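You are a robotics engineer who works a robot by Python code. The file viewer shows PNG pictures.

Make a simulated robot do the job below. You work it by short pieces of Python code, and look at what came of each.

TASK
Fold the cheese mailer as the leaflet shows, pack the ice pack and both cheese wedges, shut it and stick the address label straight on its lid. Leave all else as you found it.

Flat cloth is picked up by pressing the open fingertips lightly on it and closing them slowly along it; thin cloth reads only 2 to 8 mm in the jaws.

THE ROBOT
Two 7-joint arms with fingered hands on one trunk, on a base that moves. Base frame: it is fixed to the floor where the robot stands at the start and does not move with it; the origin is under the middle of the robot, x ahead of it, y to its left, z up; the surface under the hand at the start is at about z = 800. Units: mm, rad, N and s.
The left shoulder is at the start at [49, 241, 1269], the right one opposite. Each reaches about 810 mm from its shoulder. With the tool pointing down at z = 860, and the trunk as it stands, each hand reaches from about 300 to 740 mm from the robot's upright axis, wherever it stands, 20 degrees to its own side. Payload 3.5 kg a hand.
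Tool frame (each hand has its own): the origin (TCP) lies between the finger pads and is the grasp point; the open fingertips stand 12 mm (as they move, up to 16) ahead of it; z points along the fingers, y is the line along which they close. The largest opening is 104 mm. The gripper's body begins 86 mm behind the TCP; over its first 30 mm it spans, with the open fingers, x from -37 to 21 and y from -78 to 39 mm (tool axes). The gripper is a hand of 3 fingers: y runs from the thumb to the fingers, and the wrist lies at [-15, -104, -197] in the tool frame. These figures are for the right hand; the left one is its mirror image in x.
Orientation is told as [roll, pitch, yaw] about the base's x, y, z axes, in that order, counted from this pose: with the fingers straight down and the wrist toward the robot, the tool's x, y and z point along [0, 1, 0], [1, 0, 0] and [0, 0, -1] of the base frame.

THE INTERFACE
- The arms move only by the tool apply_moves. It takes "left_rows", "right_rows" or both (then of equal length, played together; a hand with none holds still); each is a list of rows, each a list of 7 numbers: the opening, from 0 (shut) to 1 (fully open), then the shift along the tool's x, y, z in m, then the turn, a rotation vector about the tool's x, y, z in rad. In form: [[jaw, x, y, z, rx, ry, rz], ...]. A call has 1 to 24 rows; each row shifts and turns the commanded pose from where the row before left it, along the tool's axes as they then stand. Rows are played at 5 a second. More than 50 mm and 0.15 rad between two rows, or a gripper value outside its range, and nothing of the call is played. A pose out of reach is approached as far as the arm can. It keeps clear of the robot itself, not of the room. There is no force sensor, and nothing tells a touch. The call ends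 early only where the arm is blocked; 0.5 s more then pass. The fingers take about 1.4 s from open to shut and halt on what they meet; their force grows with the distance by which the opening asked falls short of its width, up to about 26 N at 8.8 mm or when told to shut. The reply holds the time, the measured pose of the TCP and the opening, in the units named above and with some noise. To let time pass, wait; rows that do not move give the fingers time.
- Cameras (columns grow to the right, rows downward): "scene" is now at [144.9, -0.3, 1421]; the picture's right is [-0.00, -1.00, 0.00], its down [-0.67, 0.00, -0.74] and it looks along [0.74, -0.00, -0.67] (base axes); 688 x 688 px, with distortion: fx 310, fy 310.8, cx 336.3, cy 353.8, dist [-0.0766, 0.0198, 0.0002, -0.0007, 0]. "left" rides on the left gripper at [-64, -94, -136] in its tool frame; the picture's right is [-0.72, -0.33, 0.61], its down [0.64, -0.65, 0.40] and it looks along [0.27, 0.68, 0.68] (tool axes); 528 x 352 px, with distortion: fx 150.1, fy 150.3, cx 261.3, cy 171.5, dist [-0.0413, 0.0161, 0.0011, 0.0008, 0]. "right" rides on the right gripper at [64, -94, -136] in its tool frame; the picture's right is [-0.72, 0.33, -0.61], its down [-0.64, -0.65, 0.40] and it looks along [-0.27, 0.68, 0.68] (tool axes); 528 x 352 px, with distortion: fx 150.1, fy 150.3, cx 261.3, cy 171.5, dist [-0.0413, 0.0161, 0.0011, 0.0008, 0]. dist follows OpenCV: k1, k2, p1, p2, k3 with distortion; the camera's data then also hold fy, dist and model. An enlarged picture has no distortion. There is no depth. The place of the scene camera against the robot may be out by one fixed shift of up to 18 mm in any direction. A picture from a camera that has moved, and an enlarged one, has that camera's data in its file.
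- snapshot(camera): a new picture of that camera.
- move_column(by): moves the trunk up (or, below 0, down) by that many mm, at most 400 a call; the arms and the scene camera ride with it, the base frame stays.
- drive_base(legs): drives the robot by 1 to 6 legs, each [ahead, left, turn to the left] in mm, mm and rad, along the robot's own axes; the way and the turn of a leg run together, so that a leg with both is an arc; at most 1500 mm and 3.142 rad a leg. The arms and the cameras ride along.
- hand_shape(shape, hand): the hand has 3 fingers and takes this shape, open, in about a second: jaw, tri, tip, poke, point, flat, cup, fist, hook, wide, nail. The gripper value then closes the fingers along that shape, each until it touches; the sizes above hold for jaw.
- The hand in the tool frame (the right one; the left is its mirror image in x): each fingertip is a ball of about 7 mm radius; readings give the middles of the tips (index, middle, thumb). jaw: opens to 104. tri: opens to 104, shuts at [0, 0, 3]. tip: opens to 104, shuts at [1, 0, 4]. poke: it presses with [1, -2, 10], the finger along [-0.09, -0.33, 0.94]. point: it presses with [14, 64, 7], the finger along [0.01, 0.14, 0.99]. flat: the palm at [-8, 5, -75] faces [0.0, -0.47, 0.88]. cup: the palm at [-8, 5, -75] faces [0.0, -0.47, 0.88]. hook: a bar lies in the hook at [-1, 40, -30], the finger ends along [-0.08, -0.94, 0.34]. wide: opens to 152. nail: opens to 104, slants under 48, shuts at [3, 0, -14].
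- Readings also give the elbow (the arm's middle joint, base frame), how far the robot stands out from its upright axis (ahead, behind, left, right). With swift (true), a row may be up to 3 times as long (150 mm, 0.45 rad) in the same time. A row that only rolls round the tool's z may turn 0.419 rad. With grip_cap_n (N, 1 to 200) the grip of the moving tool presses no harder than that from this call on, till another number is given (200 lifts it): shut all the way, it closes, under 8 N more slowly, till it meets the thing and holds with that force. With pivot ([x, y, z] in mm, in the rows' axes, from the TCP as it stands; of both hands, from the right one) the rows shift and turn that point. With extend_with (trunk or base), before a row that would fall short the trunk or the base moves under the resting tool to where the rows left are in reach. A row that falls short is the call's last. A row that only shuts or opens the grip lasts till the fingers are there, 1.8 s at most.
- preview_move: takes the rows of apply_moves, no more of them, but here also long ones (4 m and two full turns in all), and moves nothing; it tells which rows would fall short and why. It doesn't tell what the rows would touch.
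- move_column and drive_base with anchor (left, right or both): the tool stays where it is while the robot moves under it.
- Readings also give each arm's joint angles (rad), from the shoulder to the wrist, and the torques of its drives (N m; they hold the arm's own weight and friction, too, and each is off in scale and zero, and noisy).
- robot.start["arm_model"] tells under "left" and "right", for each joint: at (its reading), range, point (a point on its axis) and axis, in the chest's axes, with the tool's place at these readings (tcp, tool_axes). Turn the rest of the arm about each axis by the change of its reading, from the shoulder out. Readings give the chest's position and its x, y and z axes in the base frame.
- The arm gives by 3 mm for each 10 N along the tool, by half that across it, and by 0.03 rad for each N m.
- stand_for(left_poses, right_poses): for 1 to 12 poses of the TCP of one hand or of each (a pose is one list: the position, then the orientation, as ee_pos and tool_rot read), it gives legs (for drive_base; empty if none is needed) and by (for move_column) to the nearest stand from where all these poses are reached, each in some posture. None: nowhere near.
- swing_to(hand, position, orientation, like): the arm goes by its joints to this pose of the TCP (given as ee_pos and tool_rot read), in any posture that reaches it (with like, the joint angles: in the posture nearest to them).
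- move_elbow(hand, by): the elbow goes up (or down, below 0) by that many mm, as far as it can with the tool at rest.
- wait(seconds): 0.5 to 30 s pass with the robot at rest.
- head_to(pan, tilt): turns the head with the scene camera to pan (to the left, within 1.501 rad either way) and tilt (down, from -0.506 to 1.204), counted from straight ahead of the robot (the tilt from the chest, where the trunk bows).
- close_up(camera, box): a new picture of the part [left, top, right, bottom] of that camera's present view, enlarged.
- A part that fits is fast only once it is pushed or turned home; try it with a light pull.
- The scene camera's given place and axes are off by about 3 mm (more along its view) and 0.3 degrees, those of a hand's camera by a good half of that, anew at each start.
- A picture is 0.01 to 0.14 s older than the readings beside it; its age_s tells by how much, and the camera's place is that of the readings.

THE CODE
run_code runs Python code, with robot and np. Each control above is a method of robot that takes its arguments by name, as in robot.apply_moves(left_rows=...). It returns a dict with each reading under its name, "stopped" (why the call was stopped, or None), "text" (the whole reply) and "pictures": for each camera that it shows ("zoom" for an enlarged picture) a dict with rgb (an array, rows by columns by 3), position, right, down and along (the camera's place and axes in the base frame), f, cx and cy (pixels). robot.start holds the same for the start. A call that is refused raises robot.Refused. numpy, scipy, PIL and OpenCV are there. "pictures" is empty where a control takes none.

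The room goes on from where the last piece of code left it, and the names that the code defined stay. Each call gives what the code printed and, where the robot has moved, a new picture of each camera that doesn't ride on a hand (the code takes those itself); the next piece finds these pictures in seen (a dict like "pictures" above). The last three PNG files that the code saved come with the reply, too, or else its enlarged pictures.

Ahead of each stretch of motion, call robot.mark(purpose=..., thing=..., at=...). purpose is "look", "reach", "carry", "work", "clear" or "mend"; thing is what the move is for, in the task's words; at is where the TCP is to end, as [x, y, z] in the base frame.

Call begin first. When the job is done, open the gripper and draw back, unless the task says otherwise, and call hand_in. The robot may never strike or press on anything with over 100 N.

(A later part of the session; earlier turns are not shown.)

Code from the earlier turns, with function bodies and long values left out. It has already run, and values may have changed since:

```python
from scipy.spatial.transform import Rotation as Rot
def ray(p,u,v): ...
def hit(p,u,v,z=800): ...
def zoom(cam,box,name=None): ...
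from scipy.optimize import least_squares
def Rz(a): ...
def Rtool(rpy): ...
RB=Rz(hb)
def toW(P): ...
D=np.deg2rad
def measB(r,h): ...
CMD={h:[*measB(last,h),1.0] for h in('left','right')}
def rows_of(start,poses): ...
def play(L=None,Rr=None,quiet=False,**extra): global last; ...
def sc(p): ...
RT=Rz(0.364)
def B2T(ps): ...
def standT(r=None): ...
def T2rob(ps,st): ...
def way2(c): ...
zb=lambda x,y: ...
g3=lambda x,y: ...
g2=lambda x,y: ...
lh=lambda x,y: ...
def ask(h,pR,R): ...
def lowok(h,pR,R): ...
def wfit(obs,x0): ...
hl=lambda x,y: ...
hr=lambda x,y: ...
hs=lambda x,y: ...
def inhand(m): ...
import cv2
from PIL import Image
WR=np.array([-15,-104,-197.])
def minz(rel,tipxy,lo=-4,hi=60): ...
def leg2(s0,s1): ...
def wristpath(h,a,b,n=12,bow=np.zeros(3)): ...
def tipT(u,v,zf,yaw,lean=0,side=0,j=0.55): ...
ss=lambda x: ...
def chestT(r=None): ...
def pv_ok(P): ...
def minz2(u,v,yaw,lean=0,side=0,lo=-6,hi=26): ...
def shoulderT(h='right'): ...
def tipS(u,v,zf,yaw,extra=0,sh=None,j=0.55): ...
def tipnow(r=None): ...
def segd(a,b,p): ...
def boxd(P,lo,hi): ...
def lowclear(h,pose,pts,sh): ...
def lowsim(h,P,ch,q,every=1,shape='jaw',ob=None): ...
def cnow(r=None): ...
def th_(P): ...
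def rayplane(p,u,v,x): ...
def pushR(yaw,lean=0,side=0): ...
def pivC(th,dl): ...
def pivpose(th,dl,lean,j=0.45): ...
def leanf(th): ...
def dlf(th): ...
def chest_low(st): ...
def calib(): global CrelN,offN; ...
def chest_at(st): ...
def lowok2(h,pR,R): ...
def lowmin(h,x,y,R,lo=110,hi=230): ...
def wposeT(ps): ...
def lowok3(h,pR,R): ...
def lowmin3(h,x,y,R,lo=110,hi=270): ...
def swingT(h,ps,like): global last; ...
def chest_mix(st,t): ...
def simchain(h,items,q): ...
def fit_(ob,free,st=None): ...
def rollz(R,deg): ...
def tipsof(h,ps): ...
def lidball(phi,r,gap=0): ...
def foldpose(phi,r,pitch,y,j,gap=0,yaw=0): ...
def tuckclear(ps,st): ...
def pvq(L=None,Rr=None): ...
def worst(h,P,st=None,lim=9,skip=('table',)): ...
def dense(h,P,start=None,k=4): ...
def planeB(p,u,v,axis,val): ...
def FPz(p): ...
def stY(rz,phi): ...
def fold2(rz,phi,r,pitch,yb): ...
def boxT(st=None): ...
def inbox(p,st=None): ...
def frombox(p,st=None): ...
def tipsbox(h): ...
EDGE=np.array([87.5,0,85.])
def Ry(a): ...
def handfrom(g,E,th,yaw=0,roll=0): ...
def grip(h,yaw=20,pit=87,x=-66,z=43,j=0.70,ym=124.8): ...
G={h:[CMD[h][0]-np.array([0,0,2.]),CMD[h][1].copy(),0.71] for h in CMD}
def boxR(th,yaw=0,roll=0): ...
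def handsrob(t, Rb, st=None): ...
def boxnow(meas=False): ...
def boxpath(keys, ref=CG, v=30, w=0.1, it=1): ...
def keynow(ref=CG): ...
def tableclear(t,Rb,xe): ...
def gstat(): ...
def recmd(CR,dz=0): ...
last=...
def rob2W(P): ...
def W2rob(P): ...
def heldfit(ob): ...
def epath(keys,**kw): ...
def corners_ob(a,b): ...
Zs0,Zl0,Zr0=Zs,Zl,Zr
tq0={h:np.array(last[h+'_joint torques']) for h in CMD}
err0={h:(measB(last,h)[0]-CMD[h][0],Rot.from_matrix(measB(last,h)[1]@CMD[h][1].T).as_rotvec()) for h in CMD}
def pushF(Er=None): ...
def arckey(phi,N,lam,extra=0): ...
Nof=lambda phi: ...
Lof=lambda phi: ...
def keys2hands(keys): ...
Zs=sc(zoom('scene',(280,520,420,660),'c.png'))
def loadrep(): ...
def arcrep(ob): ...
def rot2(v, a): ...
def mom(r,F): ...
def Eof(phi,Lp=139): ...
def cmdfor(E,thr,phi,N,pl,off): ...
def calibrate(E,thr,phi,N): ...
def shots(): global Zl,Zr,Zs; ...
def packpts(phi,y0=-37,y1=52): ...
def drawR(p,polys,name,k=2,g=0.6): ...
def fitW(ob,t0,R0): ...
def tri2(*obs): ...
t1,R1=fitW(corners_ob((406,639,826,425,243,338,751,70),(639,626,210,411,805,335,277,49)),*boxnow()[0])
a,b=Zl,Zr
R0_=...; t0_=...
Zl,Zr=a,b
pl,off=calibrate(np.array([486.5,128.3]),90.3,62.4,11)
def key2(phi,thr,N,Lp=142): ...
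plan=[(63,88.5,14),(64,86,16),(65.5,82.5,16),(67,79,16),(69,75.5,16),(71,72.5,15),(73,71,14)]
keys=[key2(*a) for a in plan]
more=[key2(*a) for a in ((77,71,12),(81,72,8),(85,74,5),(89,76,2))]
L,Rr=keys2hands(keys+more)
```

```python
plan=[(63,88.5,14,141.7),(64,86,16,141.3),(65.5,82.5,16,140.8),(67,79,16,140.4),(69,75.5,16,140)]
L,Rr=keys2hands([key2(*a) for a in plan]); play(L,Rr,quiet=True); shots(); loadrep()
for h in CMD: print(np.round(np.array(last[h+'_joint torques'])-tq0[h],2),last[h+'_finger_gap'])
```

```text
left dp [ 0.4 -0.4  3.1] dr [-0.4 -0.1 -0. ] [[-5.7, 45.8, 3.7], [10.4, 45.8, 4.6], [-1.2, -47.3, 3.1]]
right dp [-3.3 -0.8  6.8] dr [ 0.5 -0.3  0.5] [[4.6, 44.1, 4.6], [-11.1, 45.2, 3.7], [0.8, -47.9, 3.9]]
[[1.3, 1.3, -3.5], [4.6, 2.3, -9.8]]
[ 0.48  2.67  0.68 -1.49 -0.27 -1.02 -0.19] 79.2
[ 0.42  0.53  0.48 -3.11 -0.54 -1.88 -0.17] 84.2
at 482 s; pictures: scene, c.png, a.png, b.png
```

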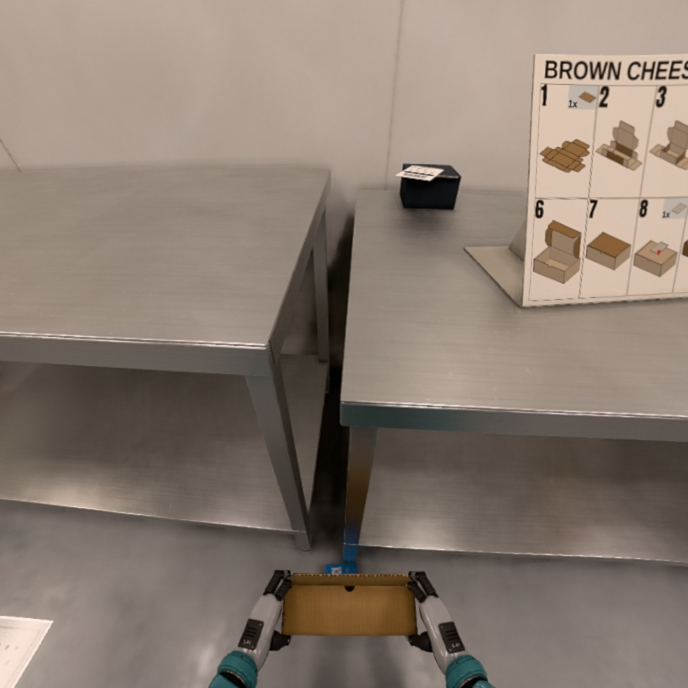

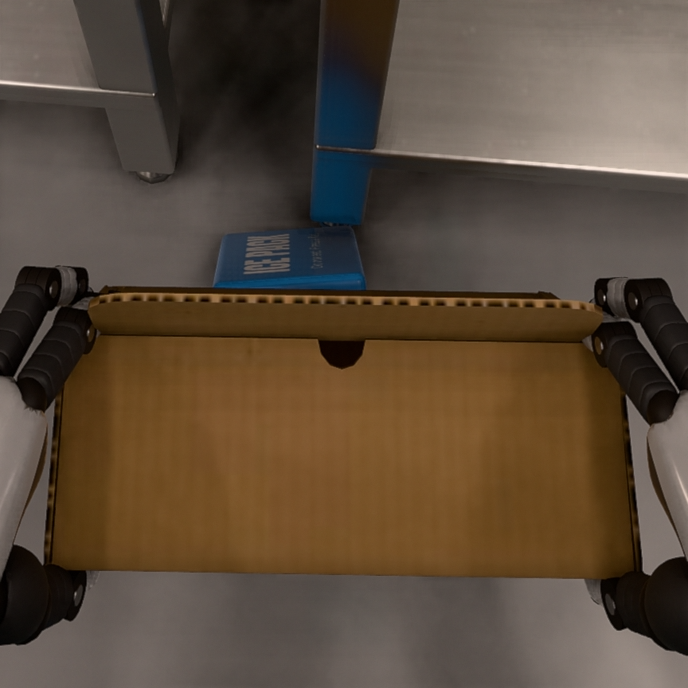

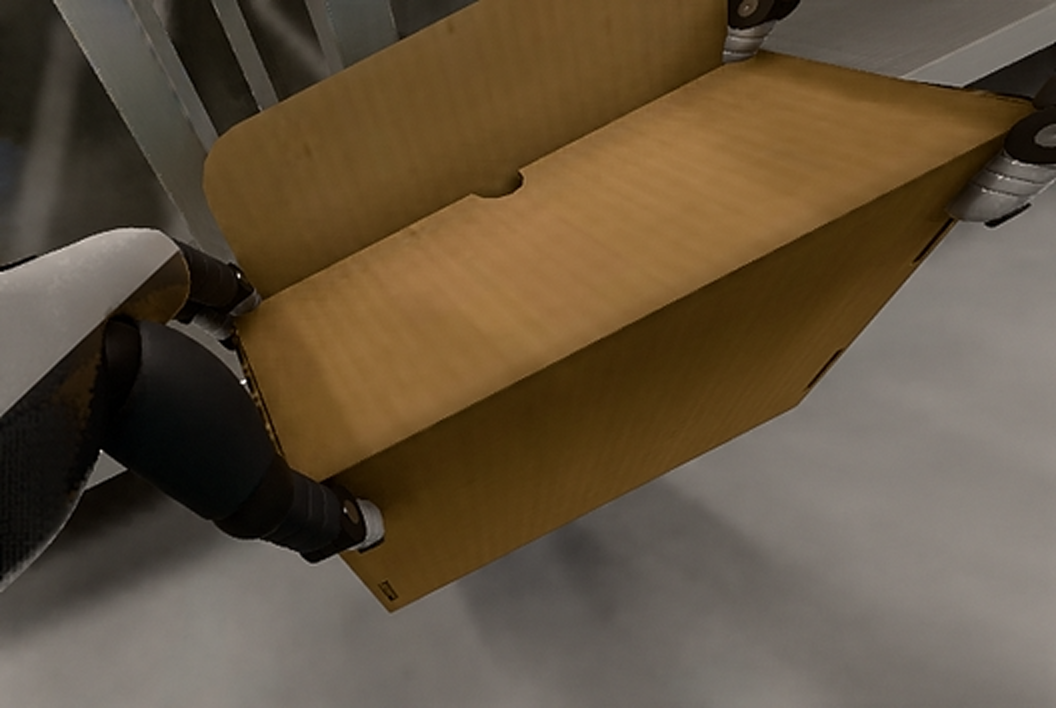

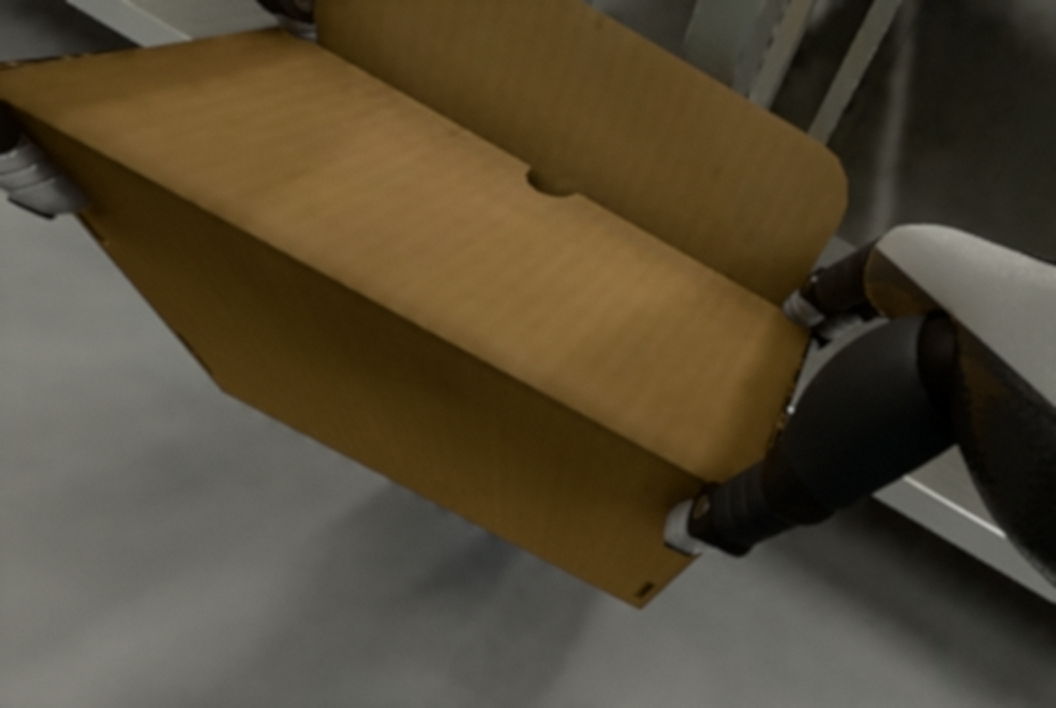

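```python
ob=corners_ob((391,613,797,405,234,318,764,51),(640,609,221,390,810,327,282,27)); arcrep(ob)
Zp=sc(zoom('scene',(316,546,366,596))); Image.fromarray(cv2.resize((255*(Zp['rgb']/255.)**0.75).astype(np.uint8),None,fx=1.5,fy=1.5,interpolation=cv2.INTER_CUBIC)).save('a.png')
print(np.round(W2rob(Zp['position']),1))
```

```text
d [-9.7 -1.1  7.4] [1.61 6.67 0.3 ] edge [509.  -14.  134.8] cmd [524.9 -15.  140.2] res [1.3 0.3 1.7 1.5 1.  1.2 1.  1.5]
angles [-0.   1.  73.3] phi 72.2 length 139.8
[ 336.3   10.9 1040.7]
at 482 s; pictures: a.png
```

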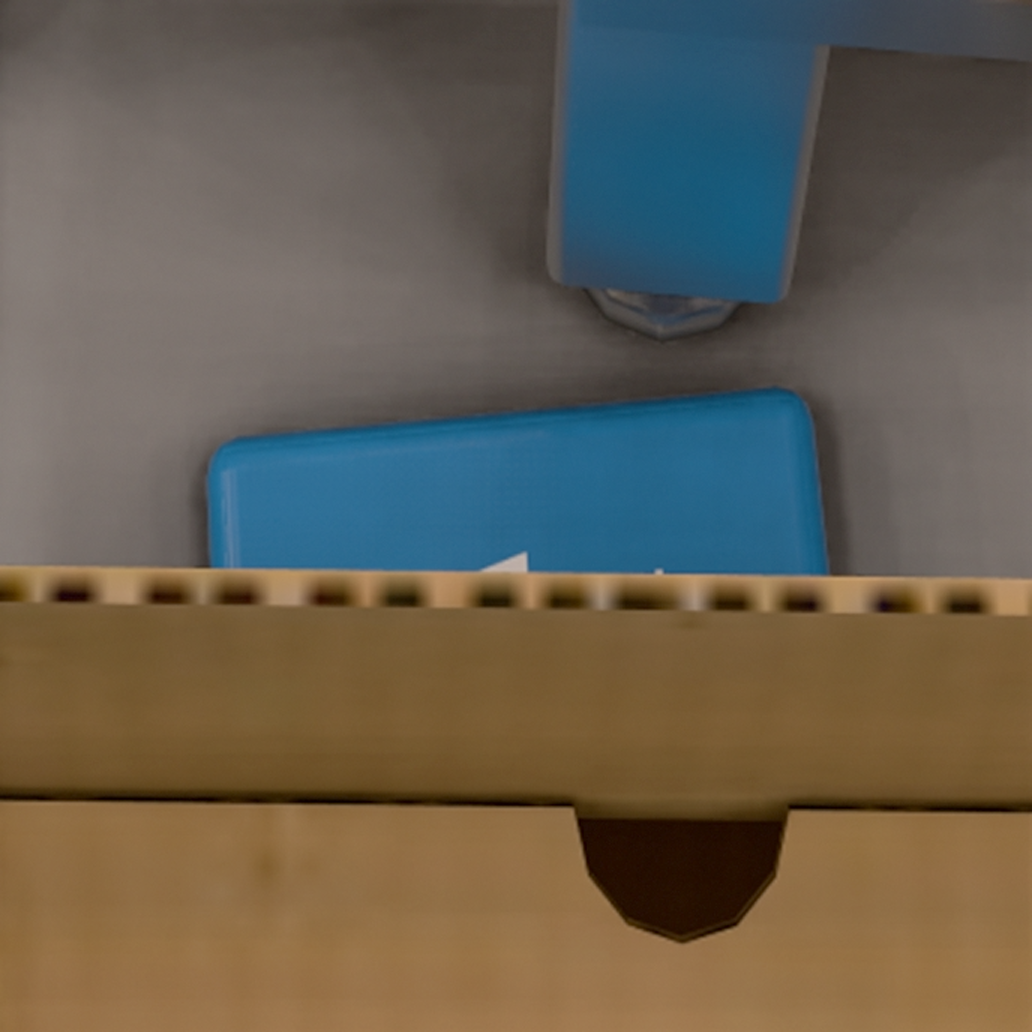

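```python
Zs_a,Zl_a,Zr_a=Zs,Zl,Zr
shots()
r_=robot.snapshot(camera='scene'); print([k for k in r_ if k not in('pictures','text')][:8], r_['text'][:200])
```

```text
['stopped', 'taken'] taken
at 482 s; pictures: c.png, a.png, b.png
```

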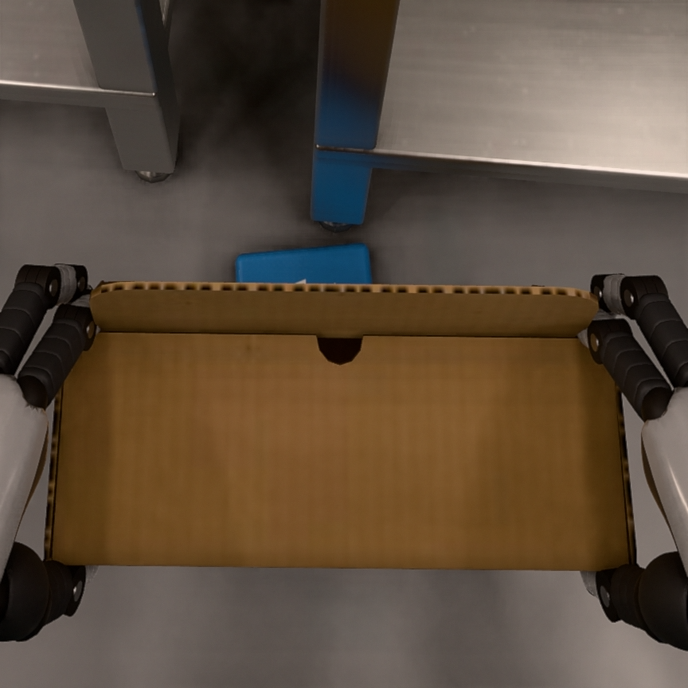

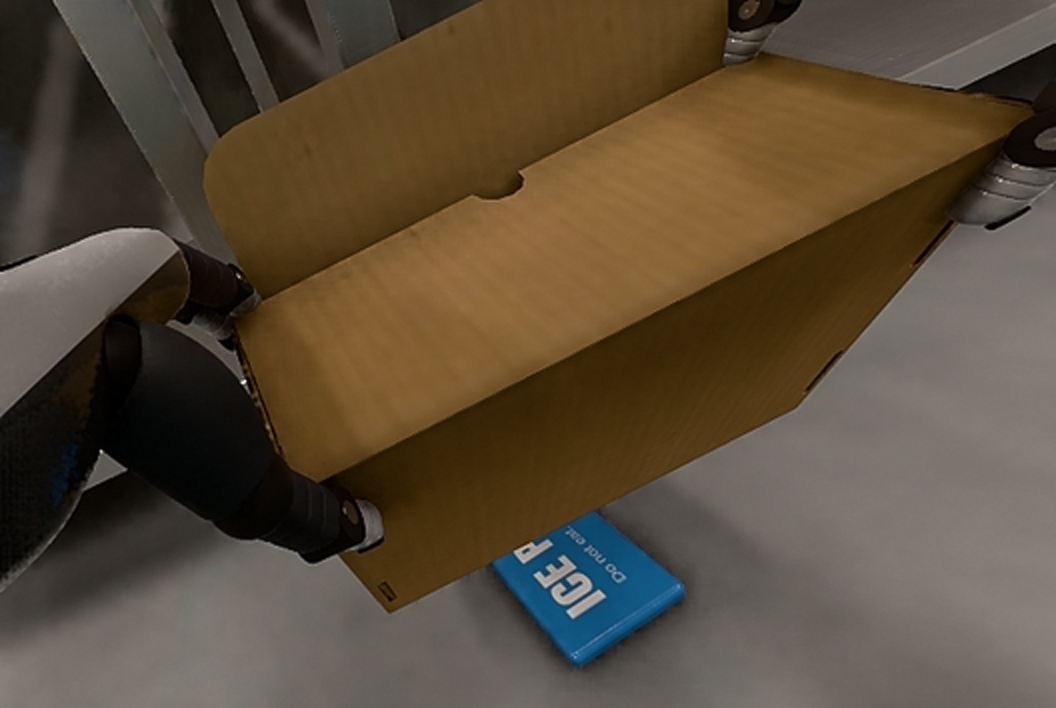

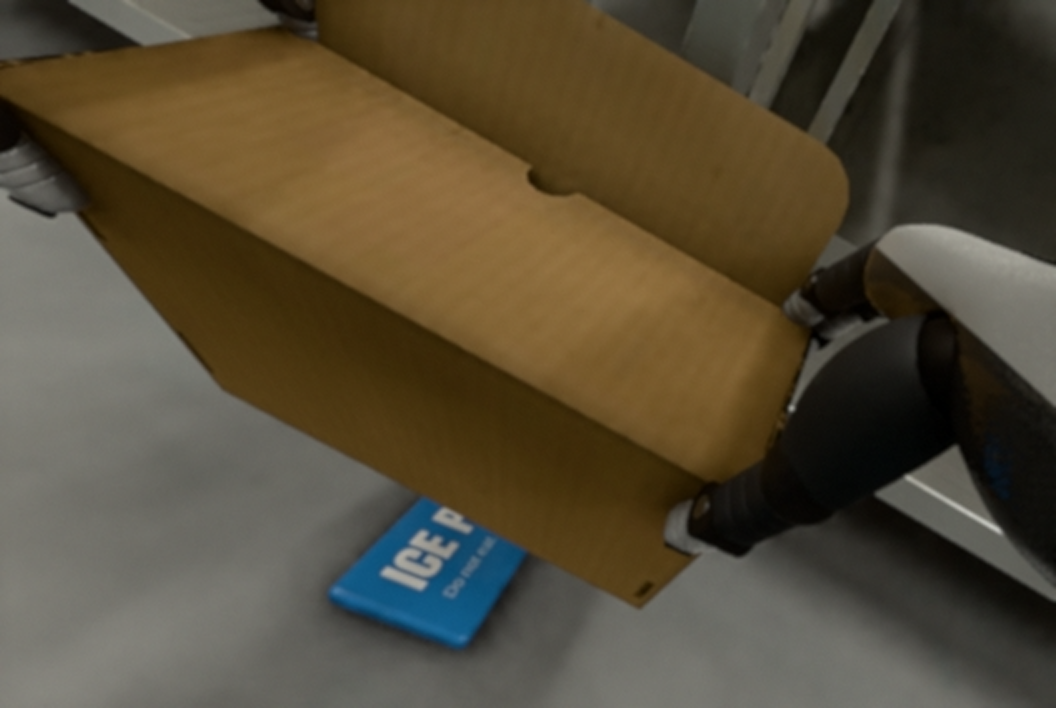

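```python
a,b=Zl,Zr; Zl,Zr=Zl_a,Zr_a
ob=corners_ob((391,613,797,405,234,318,764,51),(640,609,221,390,810,327,282,27)); Zl,Zr=a,b
ta,Ra=fitW(ob,*boxnow()[0])
def boxpolys(t,R):
    return [np.array(x,float)@R.T+t for x in ([(86.5,117,85),(86.5,-117,85),(-77,-117,82),(-77,117,82)],[(-90,125.5,81),(-90,-125.5,81),(-86,-126,0),(-86,126,0)],[(88,126,83.5),(88,-126,83.5),(86.5,-126,0),(86.5,126,0)])]
q=dict(Zs_a); drawR(q,boxpolys(ta,Ra)+packpts(71)[1:],'a.png',k=2,g=0.7)
im=np.array(Image.open('a.png')); Image.fromarray(im[380:780,100:1300]).save('a.png')
Image.fromarray(cv2.resize((255*(Zs_a['rgb'][200:320,190:400]/255.)**0.7).astype(np.uint8),None,fx=5,fy=5,interpolation=cv2.INTER_CUBIC)).save('b.png')
print(Zs_a.get('age_s'),Zl_a.get('age_s'),Zr_a.get('age_s'))
```

```text
0.05 0.043 0.026
at 482 s; pictures: a.png, b.png
```

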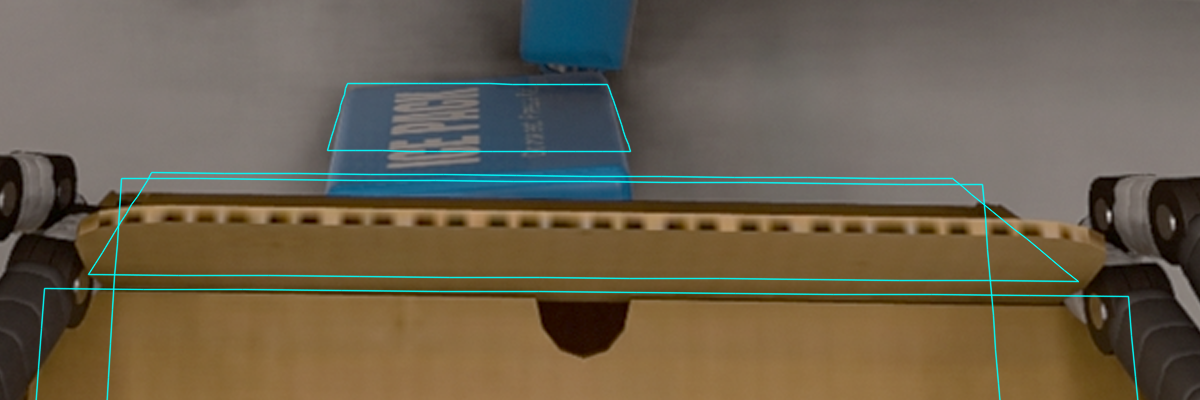

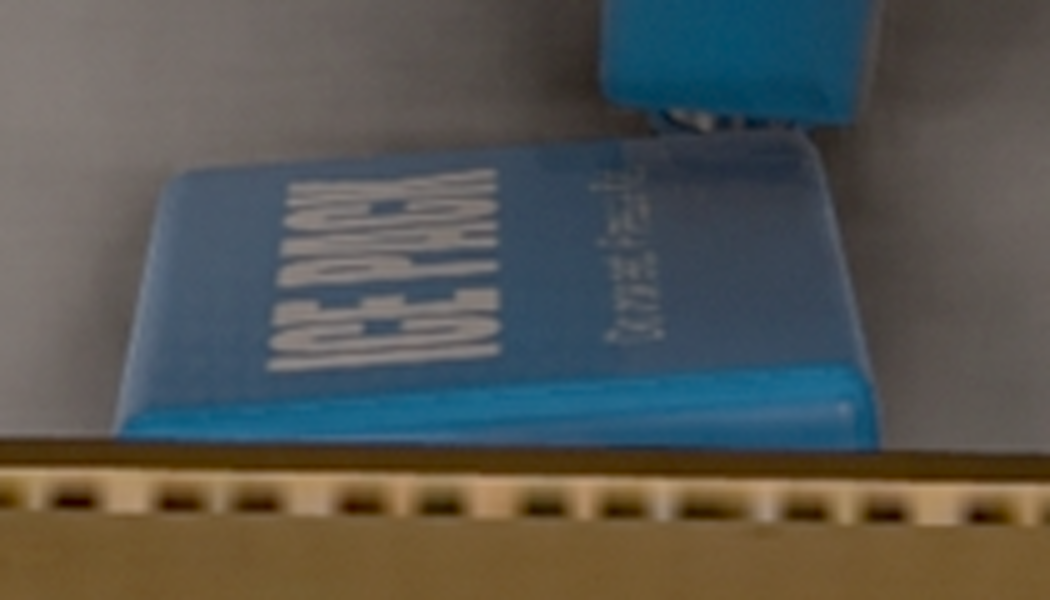

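```python
for nm,a,b in (('left',Zl_a,Zl),('right',Zr_a,Zr)):
    Ra_=np.array([a['right'],a['down'],a['along']]).T; Rb_=np.array([b['right'],b['down'],b['along']]).T
    e=Rot.from_matrix(Rb_@Ra_.T).as_rotvec(); print(nm,np.round(W2rob(b['position'])-W2rob(a['position']),1),np.round(np.rad2deg(Rz(D(standT()[2])).T@RT.T@e),2))
ob=corners_ob((389,613,797,407,234,318,764,53),(640,608,221,390,810,327,282,27)); arcrep(ob)
tb,Rb=fitW(ob,*boxnow()[0])
drawR(Zs,boxpolys(tb,Rb),'a.png',k=2,g=0.7); im=np.array(Image.open('a.png')); Image.fromarray(im[400:1250,60:1330]).save('a.png')
for nm,p,uvs in (('L',Zl,((577/2,659/2),(684/2,587/2))),('R',Zr,((330/2,590/2),(464/2,637/2))),('S',Zs,((237,254),(367,244)))):
    print(nm,[np.round(W2rob(hit(p,u,v,12)),1).tolist() for u,v in uvs])
print(np.round(W2rob(hit(Zs,335,232,3)),1))
```

```text
left [ 0.1 -0.2  0.5] [0.02 0.1  0.01]
right [-1.3  1.   0.7] [0.09 0.19 0.02]
d [-11.   -0.2   7.7] [1.83 6.71 0.42] edge [507.7 -12.7 135.1] cmd [524.9 -15.  140.2] res [1.2 0.7 1.4 1.5 1.  1.1 1.  0.9]
angles [ 0.1  1.2 73.4] phi 71.7 length 140.4
L [[407.0, 27.7, 12.0], [414.2, -56.2, 12.0]]
R [[407.9, 32.0, 12.0], [416.4, -52.7, 12.0]]
S [[545.0, 42.0, 12.0], [550.8, -45.5, 12.0]]
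[559.5 -24.4   3. ]
at 482 s; pictures: a.png
```

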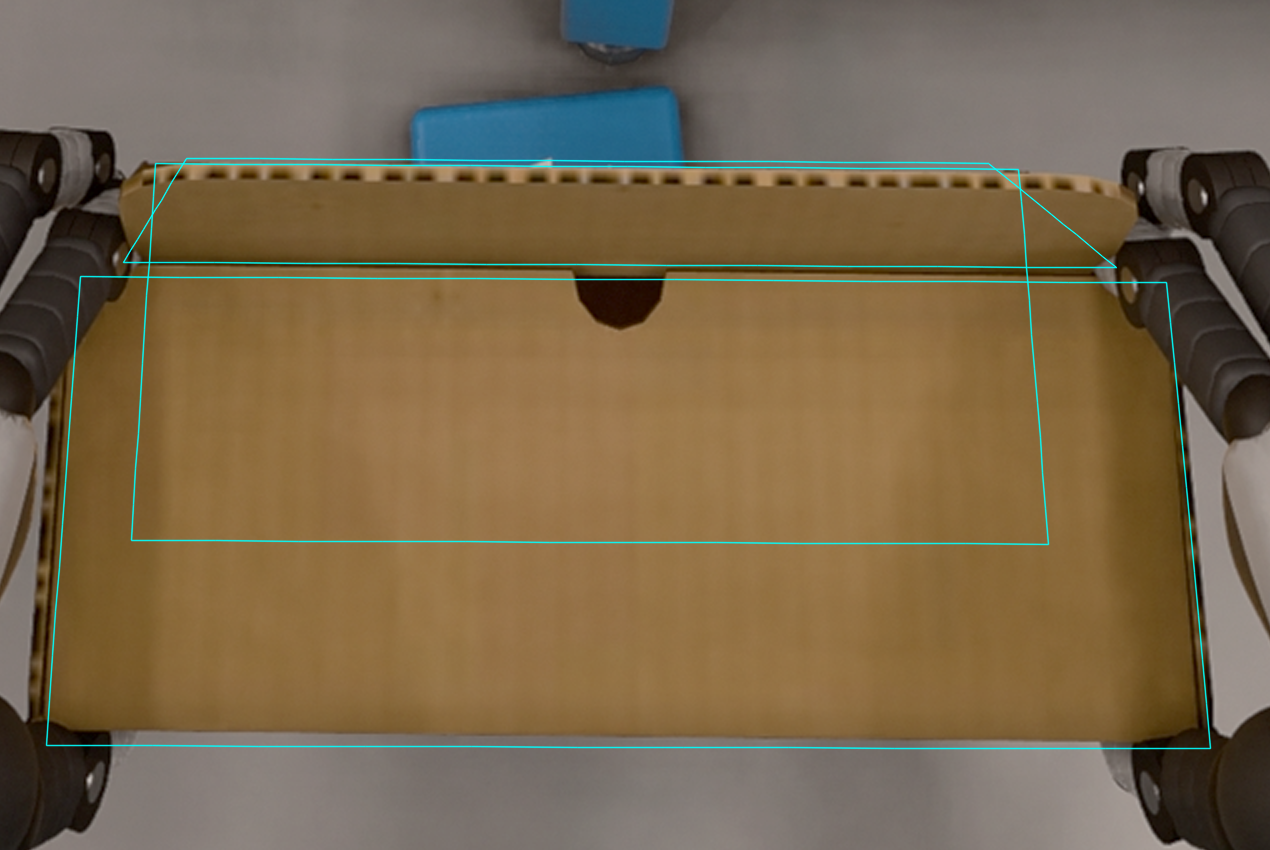

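```python
def campose_from(r,h):
    p=np.array(r[h+'_ee_pos']); R=Rtool(r[h+'_tool_rot']); sg=-1 if h=='left' else 1
    return p+R@np.array([64*sg,-94,-136.]),R@np.array([-0.27*sg,0.68,0.68])
for h,a,b in (('left',Zl_a,Zl),('right',Zr_a,Zr)):
    c,al=campose_from(last,h); al/=np.linalg.norm(al)
    pc=toW(CMD[h][0])+RB@CMD[h][1]@np.array([64*(-1 if h=='left' else 1),-94,-136.])
    print(h,'reading',np.round(W2rob(c),1),'pic a',np.round(W2rob(a['position']),1),'now',np.round(W2rob(b['position']),1),'cmd',np.round(W2rob(pc),1))
print([(h,np.round(err0[h][0],1),np.round(np.rad2deg(err0[h][1]),1)) for h in CMD]); print(np.round(last['left_joint angles'],2),np.round(last['right_joint angles'],2), last['chest position'])
```

```text
left reading [280.8  89.7 377.2] pic a [282.5  89.6 373.3] now [282.6  89.4 373.8] cmd [281.5  89.2 374. ]
right reading [ 275.7 -118.5  381.1] pic a [ 281.2 -117.1  374.5] now [ 279.9 -116.1  375.2] cmd [ 281.2 -114.7  376.4]
[('left', array([-1. , -0.6, -0.1]), array([-0.4,  0. ,  0.2])), ('right', array([-0.8, -4.1, -1.2]), array([ 0.2, -0.1, -1.3]))]
[ 0.05  0.02 -0.23  1.25 -0.3   0.24  0.54] [-0.   -0.07  0.    1.31 -0.93  0.33  1.04] [-44.6, -70.7, 907.6]
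at 482 s; pictures: none, as the robot has not moved
```

```python
for h in CMD:
    pic=Zl if h=='left' else Zr
    p,R=measB(last,h); c,_=campose_from(last,h); dW=np.array(pic['position'])-c
    tips=W2rob(toW(np.array(last[h+'_fingertips'])@R.T+p)+dW); print(h,np.round((tips-tb)@Rb,1).tolist())
def gam(a,g=0.55): return (255*(a/255.)**g).astype(np.uint8)
Zf=sc(zoom('scene',(288,528,368,578)))
A=cv2.resize(gam(Zl0['rgb'][15:55,90:130],0.45),None,fx=10,fy=10,interpolation=cv2.INTER_CUBIC)
Image.fromarray(A).save('a.png'); Image.fromarray(cv2.resize(gam(Zf['rgb'][100:480]),None,fx=2,fy=2,interpolation=cv2.INTER_CUBIC)).save('b.png')
Pl=robot.snapshot(camera='left')['pictures']['left']; Pr=robot.snapshot(camera='right')['pictures']['right']
Image.fromarray(cv2.resize(gam(np.vstack([Pl['rgb'],Pr['rgb']])),None,fx=1.6,fy=1.6,interpolation=cv2.INTER_CUBIC)).save('c.png')
```

```text
left [[-61.9, 108.4, 86.8], [-55.1, 123.0, 87.4], [-54.4, 113.2, -5.9]]
right [[-68.5, -110.7, 85.0], [-64.7, -125.9, 86.5], [-61.2, -115.0, -6.7]]
at 482 s; pictures: a.png, b.png, c.png
```

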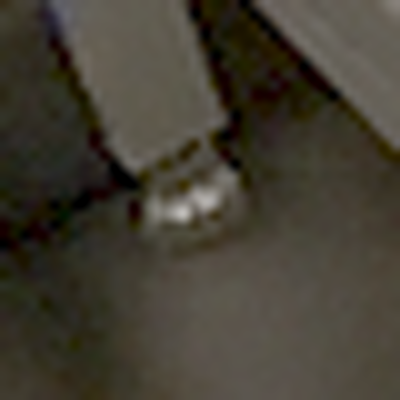

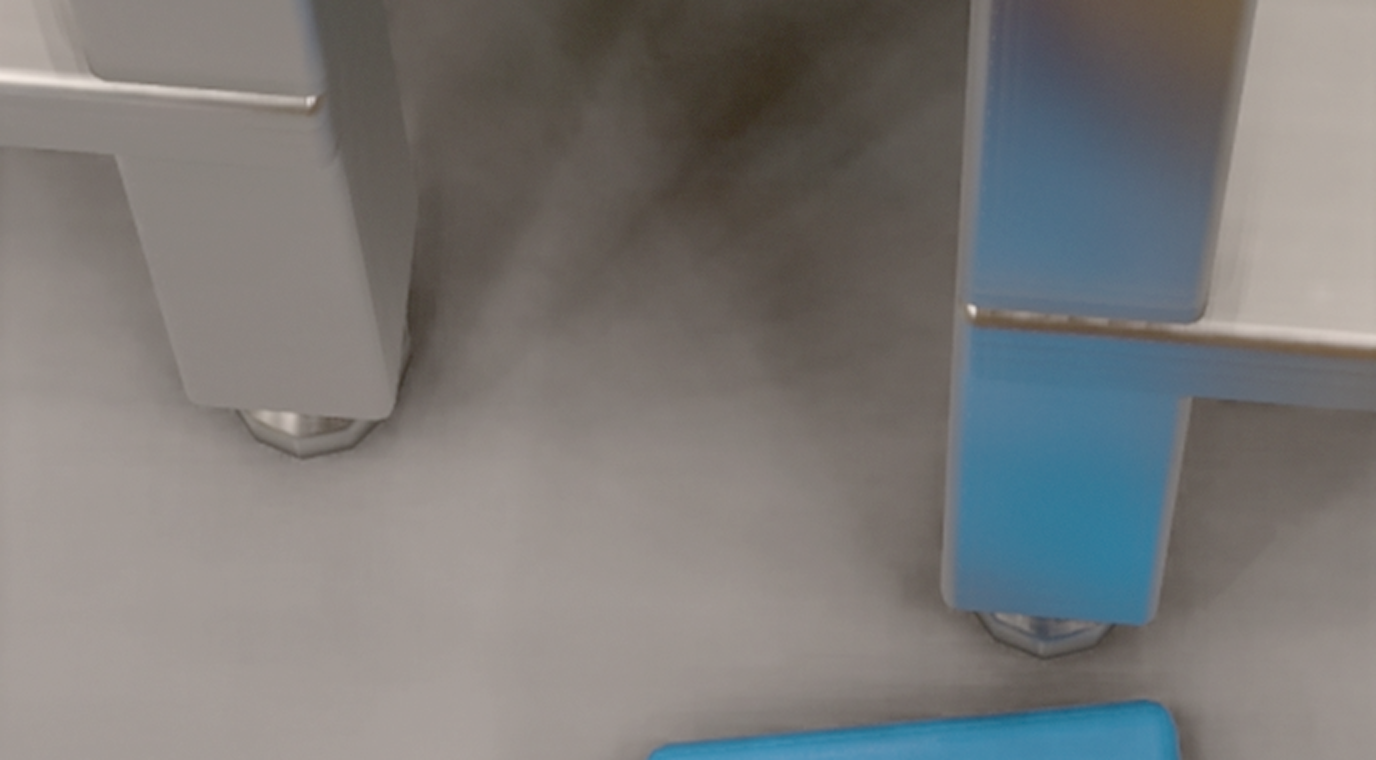

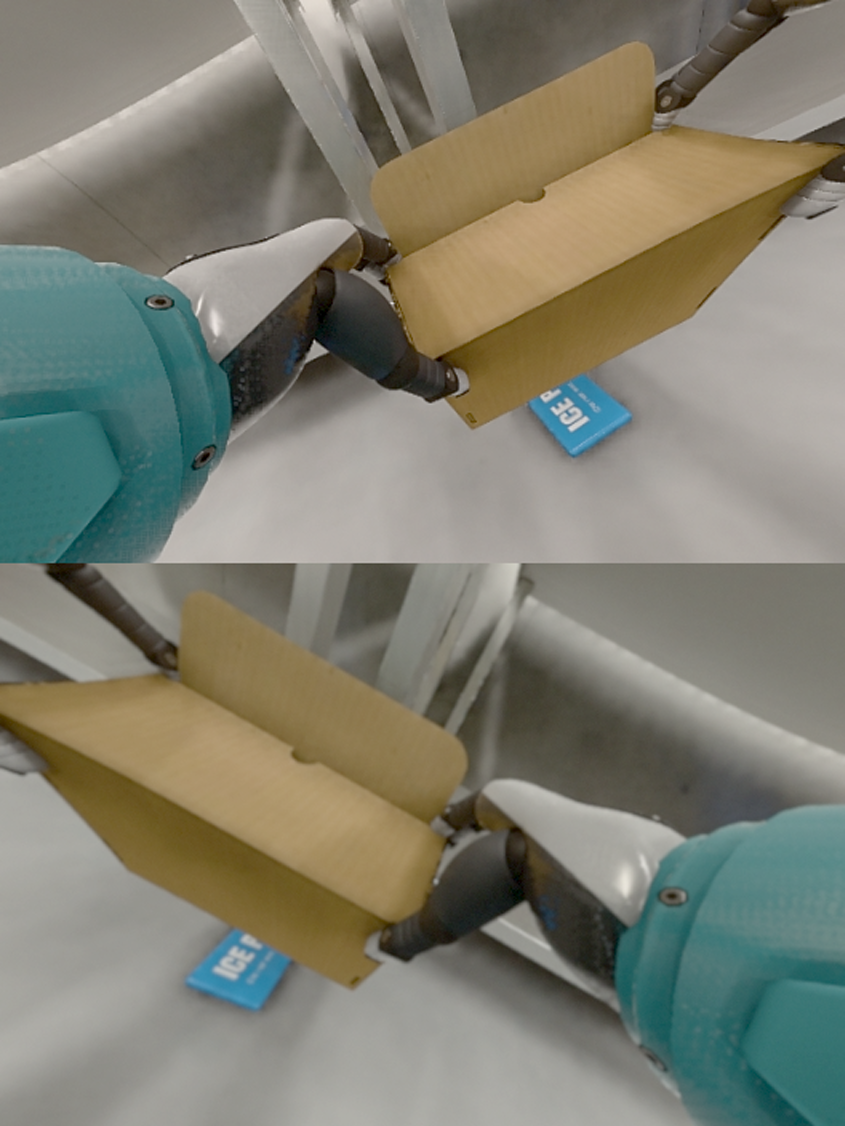

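```python
G_old={h:[x.copy() if hasattr(x,'copy') else x for x in G[h]] for h in G}
def reregister(tb,Rb):
    st=standT()
    for h in CMD:
        p,R,j=T2rob(B2T(CMD[h]),st); G[h]=[Rb.T@(p+[0,0,800]-tb),Rb.T@R,j]
reregister(tb,Rb); print({h:np.round(G[h][0],1) for h in G}); print(np.round(np.r_[keynow(EDGE)[0],keynow(EDGE)[1:]],1))
def reach(key):
    L,Rr=keys2hands([key]); out=[]
    for h,P in (('left',L),('right',Rr)):
        ps=T2rob(B2T(P[0]),standT()); w=ps[0]+ps[1]@(WR*[-1 if h=='left' else 1,1,1])+[0,0,800]
        out.append((np.round(w).astype(int).tolist(),int(np.linalg.norm(w-[187,240 if h=='left' else -240,896]))))
    t=robot.preview_move(left_rows=rows_of(CMD['left'],L),right_rows=rows_of(CMD['right'],Rr))['text'].split('\n')[0]
    print(np.round(np.r_[key[0],key[1]]),out,t[:170])
for k in (((400,-15,6),90),((443,-15,10),85.3),((443,-15,10),88),((462,-15,100),72),((475,-15,112),66),((485,-15,116),62),((505,-15,122),62),((505,-15,122),65),((535,-15,130),62)):
    reach((np.array(k[0],float),k[1],0,0))
```

```text
{'left': array([-60.7, 116.2,  40.2]), 'right': array([ -68.3, -114.5,   41.6])}
[507.7 -12.7 135.1  73.4   0.1   1.2]
[400. -15.   6.  90.] [([240, 188, 325], 575), ([242, -205, 338], 561)] every row is in reach
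[443. -15.  10.  85.] [([258, 188, 315], 587), ([258, -205, 328], 573)] left hand would fall short: row 1 (row 1: the arm is stretched; short by 9.0 mm and 0.017 rad; no clear posture reaches the last pose from here; with extend_with the robo
[443. -15.  10.  88.] [([272, 188, 323], 581), ([274, -205, 336], 567)] every row is in reach
[462. -15. 100.  72.] [([212, 188, 354], 545), ([209, -205, 367], 530)] every row is in reach
[475. -15. 112.  66.] [([199, 188, 338], 560), ([196, -205, 351], 546)] every row is in reach
[485. -15. 116.  62.] [([194, 188, 323], 575), ([190, -205, 335], 562)] every row is in reach
[505. -15. 122.  62.] [([214, 188, 329], 570), ([210, -205, 341], 556)] every row is in reach
[505. -15. 122.  65.] [([226, 188, 344], 556), ([222, -205, 356], 542)] every row is in reach
[535. -15. 130.  62.] [([244, 188, 337], 564), ([240, -205, 349], 550)] every row is in reach
at 482 s; pictures: scene
```

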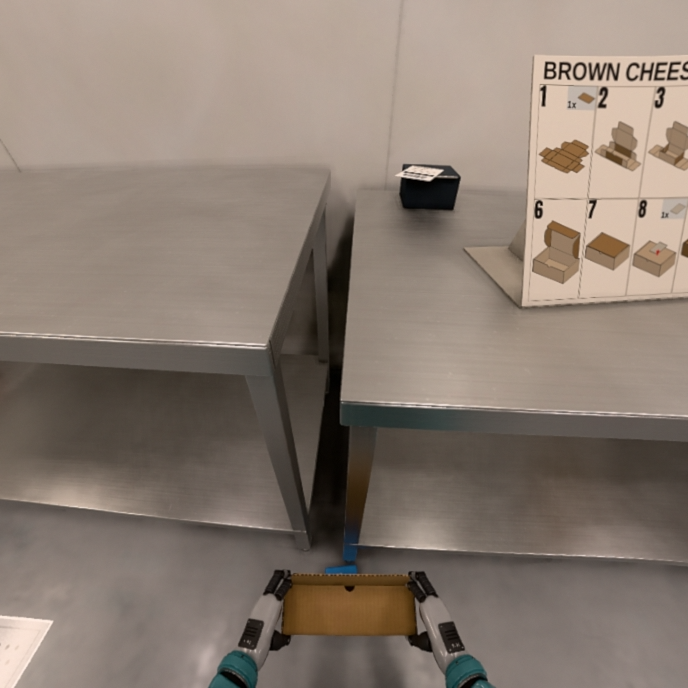

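```python
Zl3=zoom('left',(270,20,420,170)); Zr3=zoom('right',(105,20,255,170))
Image.fromarray(cv2.resize(gam(Zl3['rgb'],0.6),None,fx=2,fy=2,interpolation=cv2.INTER_CUBIC)).save('a.png')
Image.fromarray(cv2.resize(gam(Zr3['rgb'],0.6),None,fx=2,fy=2,interpolation=cv2.INTER_CUBIC)).save('b.png')
```

```text
at 482 s; pictures: a.png, b.png
```

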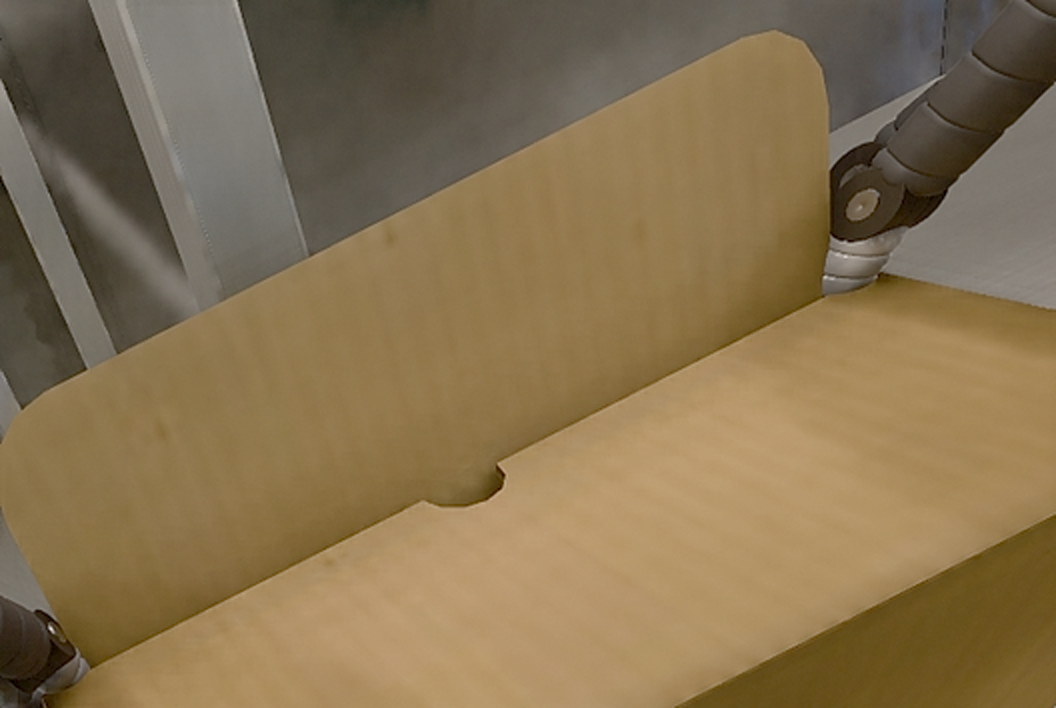

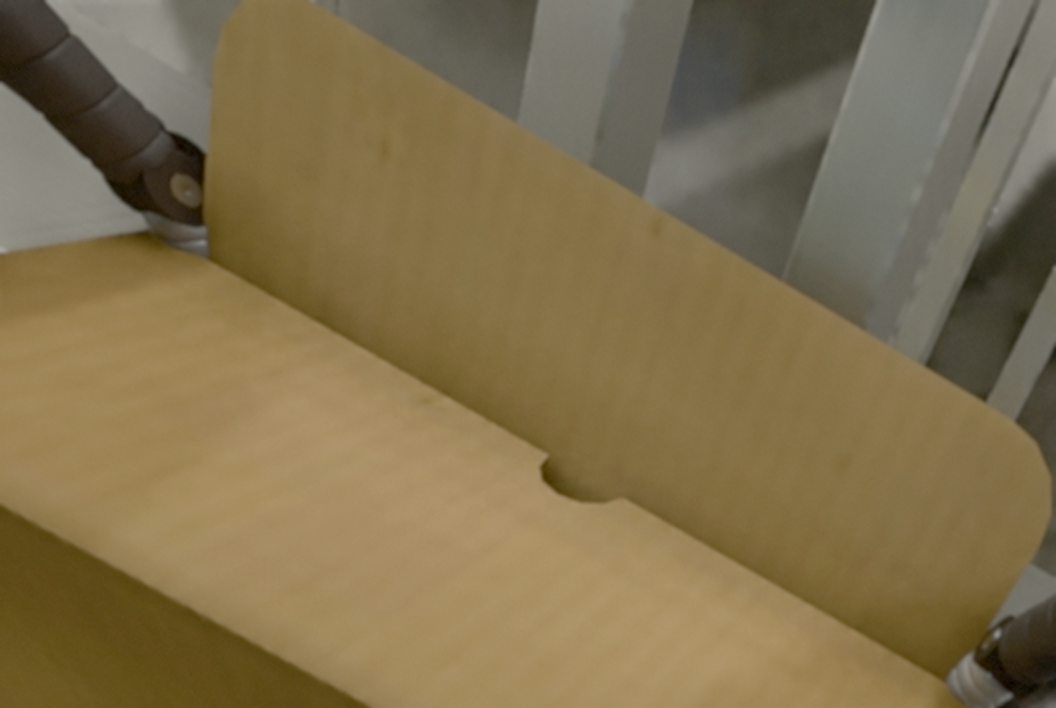

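```python
for l,r in (((389,236),(656,229)),((160,430),(385,150)),((498,462),(623,497)),((422,500),(548,455))):
    q=(W2rob(tri2((Zl3,l[0]/2,l[1]/2),(Zr3,r[0]/2,r[1]/2)))-tb)@Rb; print(np.round(q,1),round(np.hypot(q[0]+88,q[2]-82),1))
```

```text
[-147.4    2.7  105.5] 63.9
[-132.8   70.   100. ] 48.2
[-90.5 -10.7  83. ] 2.7
[-90.2  11.9  83.2] 2.5
at 482 s; pictures: none, as the robot has not moved
```

```python
EDGE=np.array([83.,0,85.]); CE=np.array([43,-148.]); WC=rot2(np.array([97,-190.]),-D(6.7))
P0=np.array([560.,14.]); RS=139.3; YW=1.0; RL=0.6
def Eal(al,R=None): return P0+(RS if R is None else R)*np.array([-np.cos(D(al)),np.sin(D(al))])
pl,off=0.0,np.zeros(2)
def key3(al,thr,N,R=None,y=-14):
    Ec,tc=cmdfor(Eal(al,R),thr,al,N,pl,off); return (np.array([Ec[0],y,Ec[1]]),tc,YW,RL)
for a in ((-2,94.5,0),(-2,95,9.5),(10,93,9.5),(22,90,9.5),(33,85,11),(38,76,16),(44,69,20),(52,64,22),(60,62,25),(68,62,26),(76,63,22),(84,66,10)):
    print(a,end=' '); reach(key3(*a))
```

```text
(-2, 94.5, 0) [421. -14.   9.  94.] [([283, 183, 337], 569), ([293, -210, 346], 560)] every row is in reach
(-2, 95, 9.5) [438. -14.  15.  91.] [([281, 183, 334], 572), ([289, -211, 343], 563)] every row is in reach
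(10, 93, 9.5) [438. -14.  43.  89.] [([272, 183, 358], 547), ([280, -211, 367], 537)] every row is in reach
(22, 90, 9.5) [443. -14.  70.  87.] [([264, 183, 378], 526), ([272, -211, 387], 516)] every row is in reach
(33, 85, 11) [453. -14.  93.  83.] [([251, 183, 387], 516), ([258, -211, 396], 506)] every row is in reach
(38, 76, 16) [458. -14. 102.  74.] [([215, 182, 363], 537), ([220, -211, 372], 526)] every row is in reach
(44, 69, 20) [463. -14. 109.  68.] [([196, 182, 345], 554), ([199, -212, 353], 543)] every row is in reach
(52, 64, 22) [472. -14. 115.  65.] [([192, 182, 337], 562), ([195, -212, 345], 551)] every row is in reach
(60, 62, 25) [482. -14. 119.  65.] [([203, 182, 340], 558), ([206, -212, 349], 548)] every row is in reach
(68, 62, 26) [495. -14. 123.  67.] [([221, 182, 351], 548), ([225, -212, 360], 538)] every row is in reach
(76, 63, 22) [512. -14. 129.  68.] [([243, 182, 363], 538), ([247, -212, 372], 528)] every row is in reach
(84, 66, 10) [537. -14. 143.  69.] [([271, 182, 379], 526), ([275, -212, 388], 516)] every row is in reach
at 482 s; pictures: scene
```

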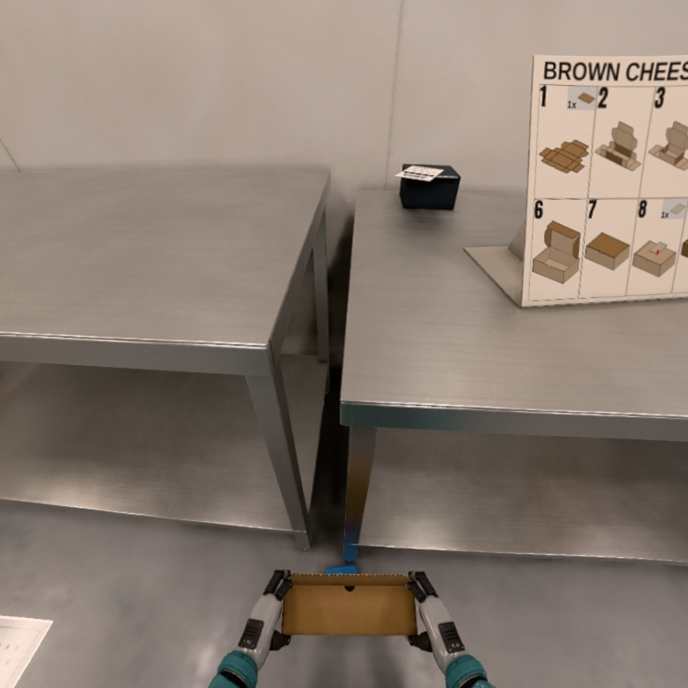

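```python
robot.mark(purpose='mend',thing='fallen ice pack: second try to tip it up',at=[float(v) for v in rob2W((360,100,160))])
L,Rr=epath([((440,-16,90),86,YW,RL),((402,-18,45),93,YW,RL),((396,-19,22),93.5,YW,RL),((397,-19,11),93.5,YW,RL)],v=22,w=0.08,it=1)
r_=pvq(L,Rr); print(len(L),r_)
if r_.startswith('every'):
    play(L,Rr,quiet=True); gstat(); shots()
    tq0={h:np.array(last[h+'_joint torques']) for h in CMD}
    err0={h:(measB(last,h)[0]-CMD[h][0],Rot.from_matrix(measB(last,h)[1]@CMD[h][1].T).as_rotvec()) for h in CMD}
```

```text
9 every row is in reach
left [[-5.1, 46.2, 3.5], [12.2, 46.5, 4.3], [-0.2, -44.7, 3.2]] 78.5 err [-0.4 -0.5 -0.9] [-0.6  0.2  0.1] [ 0.31 -0.03 -0.28  0.64 -0.22  0.26  0.61]
right [[4.4, 44.0, 5.4], [-11.4, 46.4, 3.8], [0.1, -46.3, 4.1]] 85.0 err [-2.6 -2.9 -0.4] [ 0.4 -0.2 -1.1] [ 0.24  0.   -0.11  0.79 -0.85  0.24  1.08]
at 485 s; pictures: scene, c.png, a.png, b.png
```

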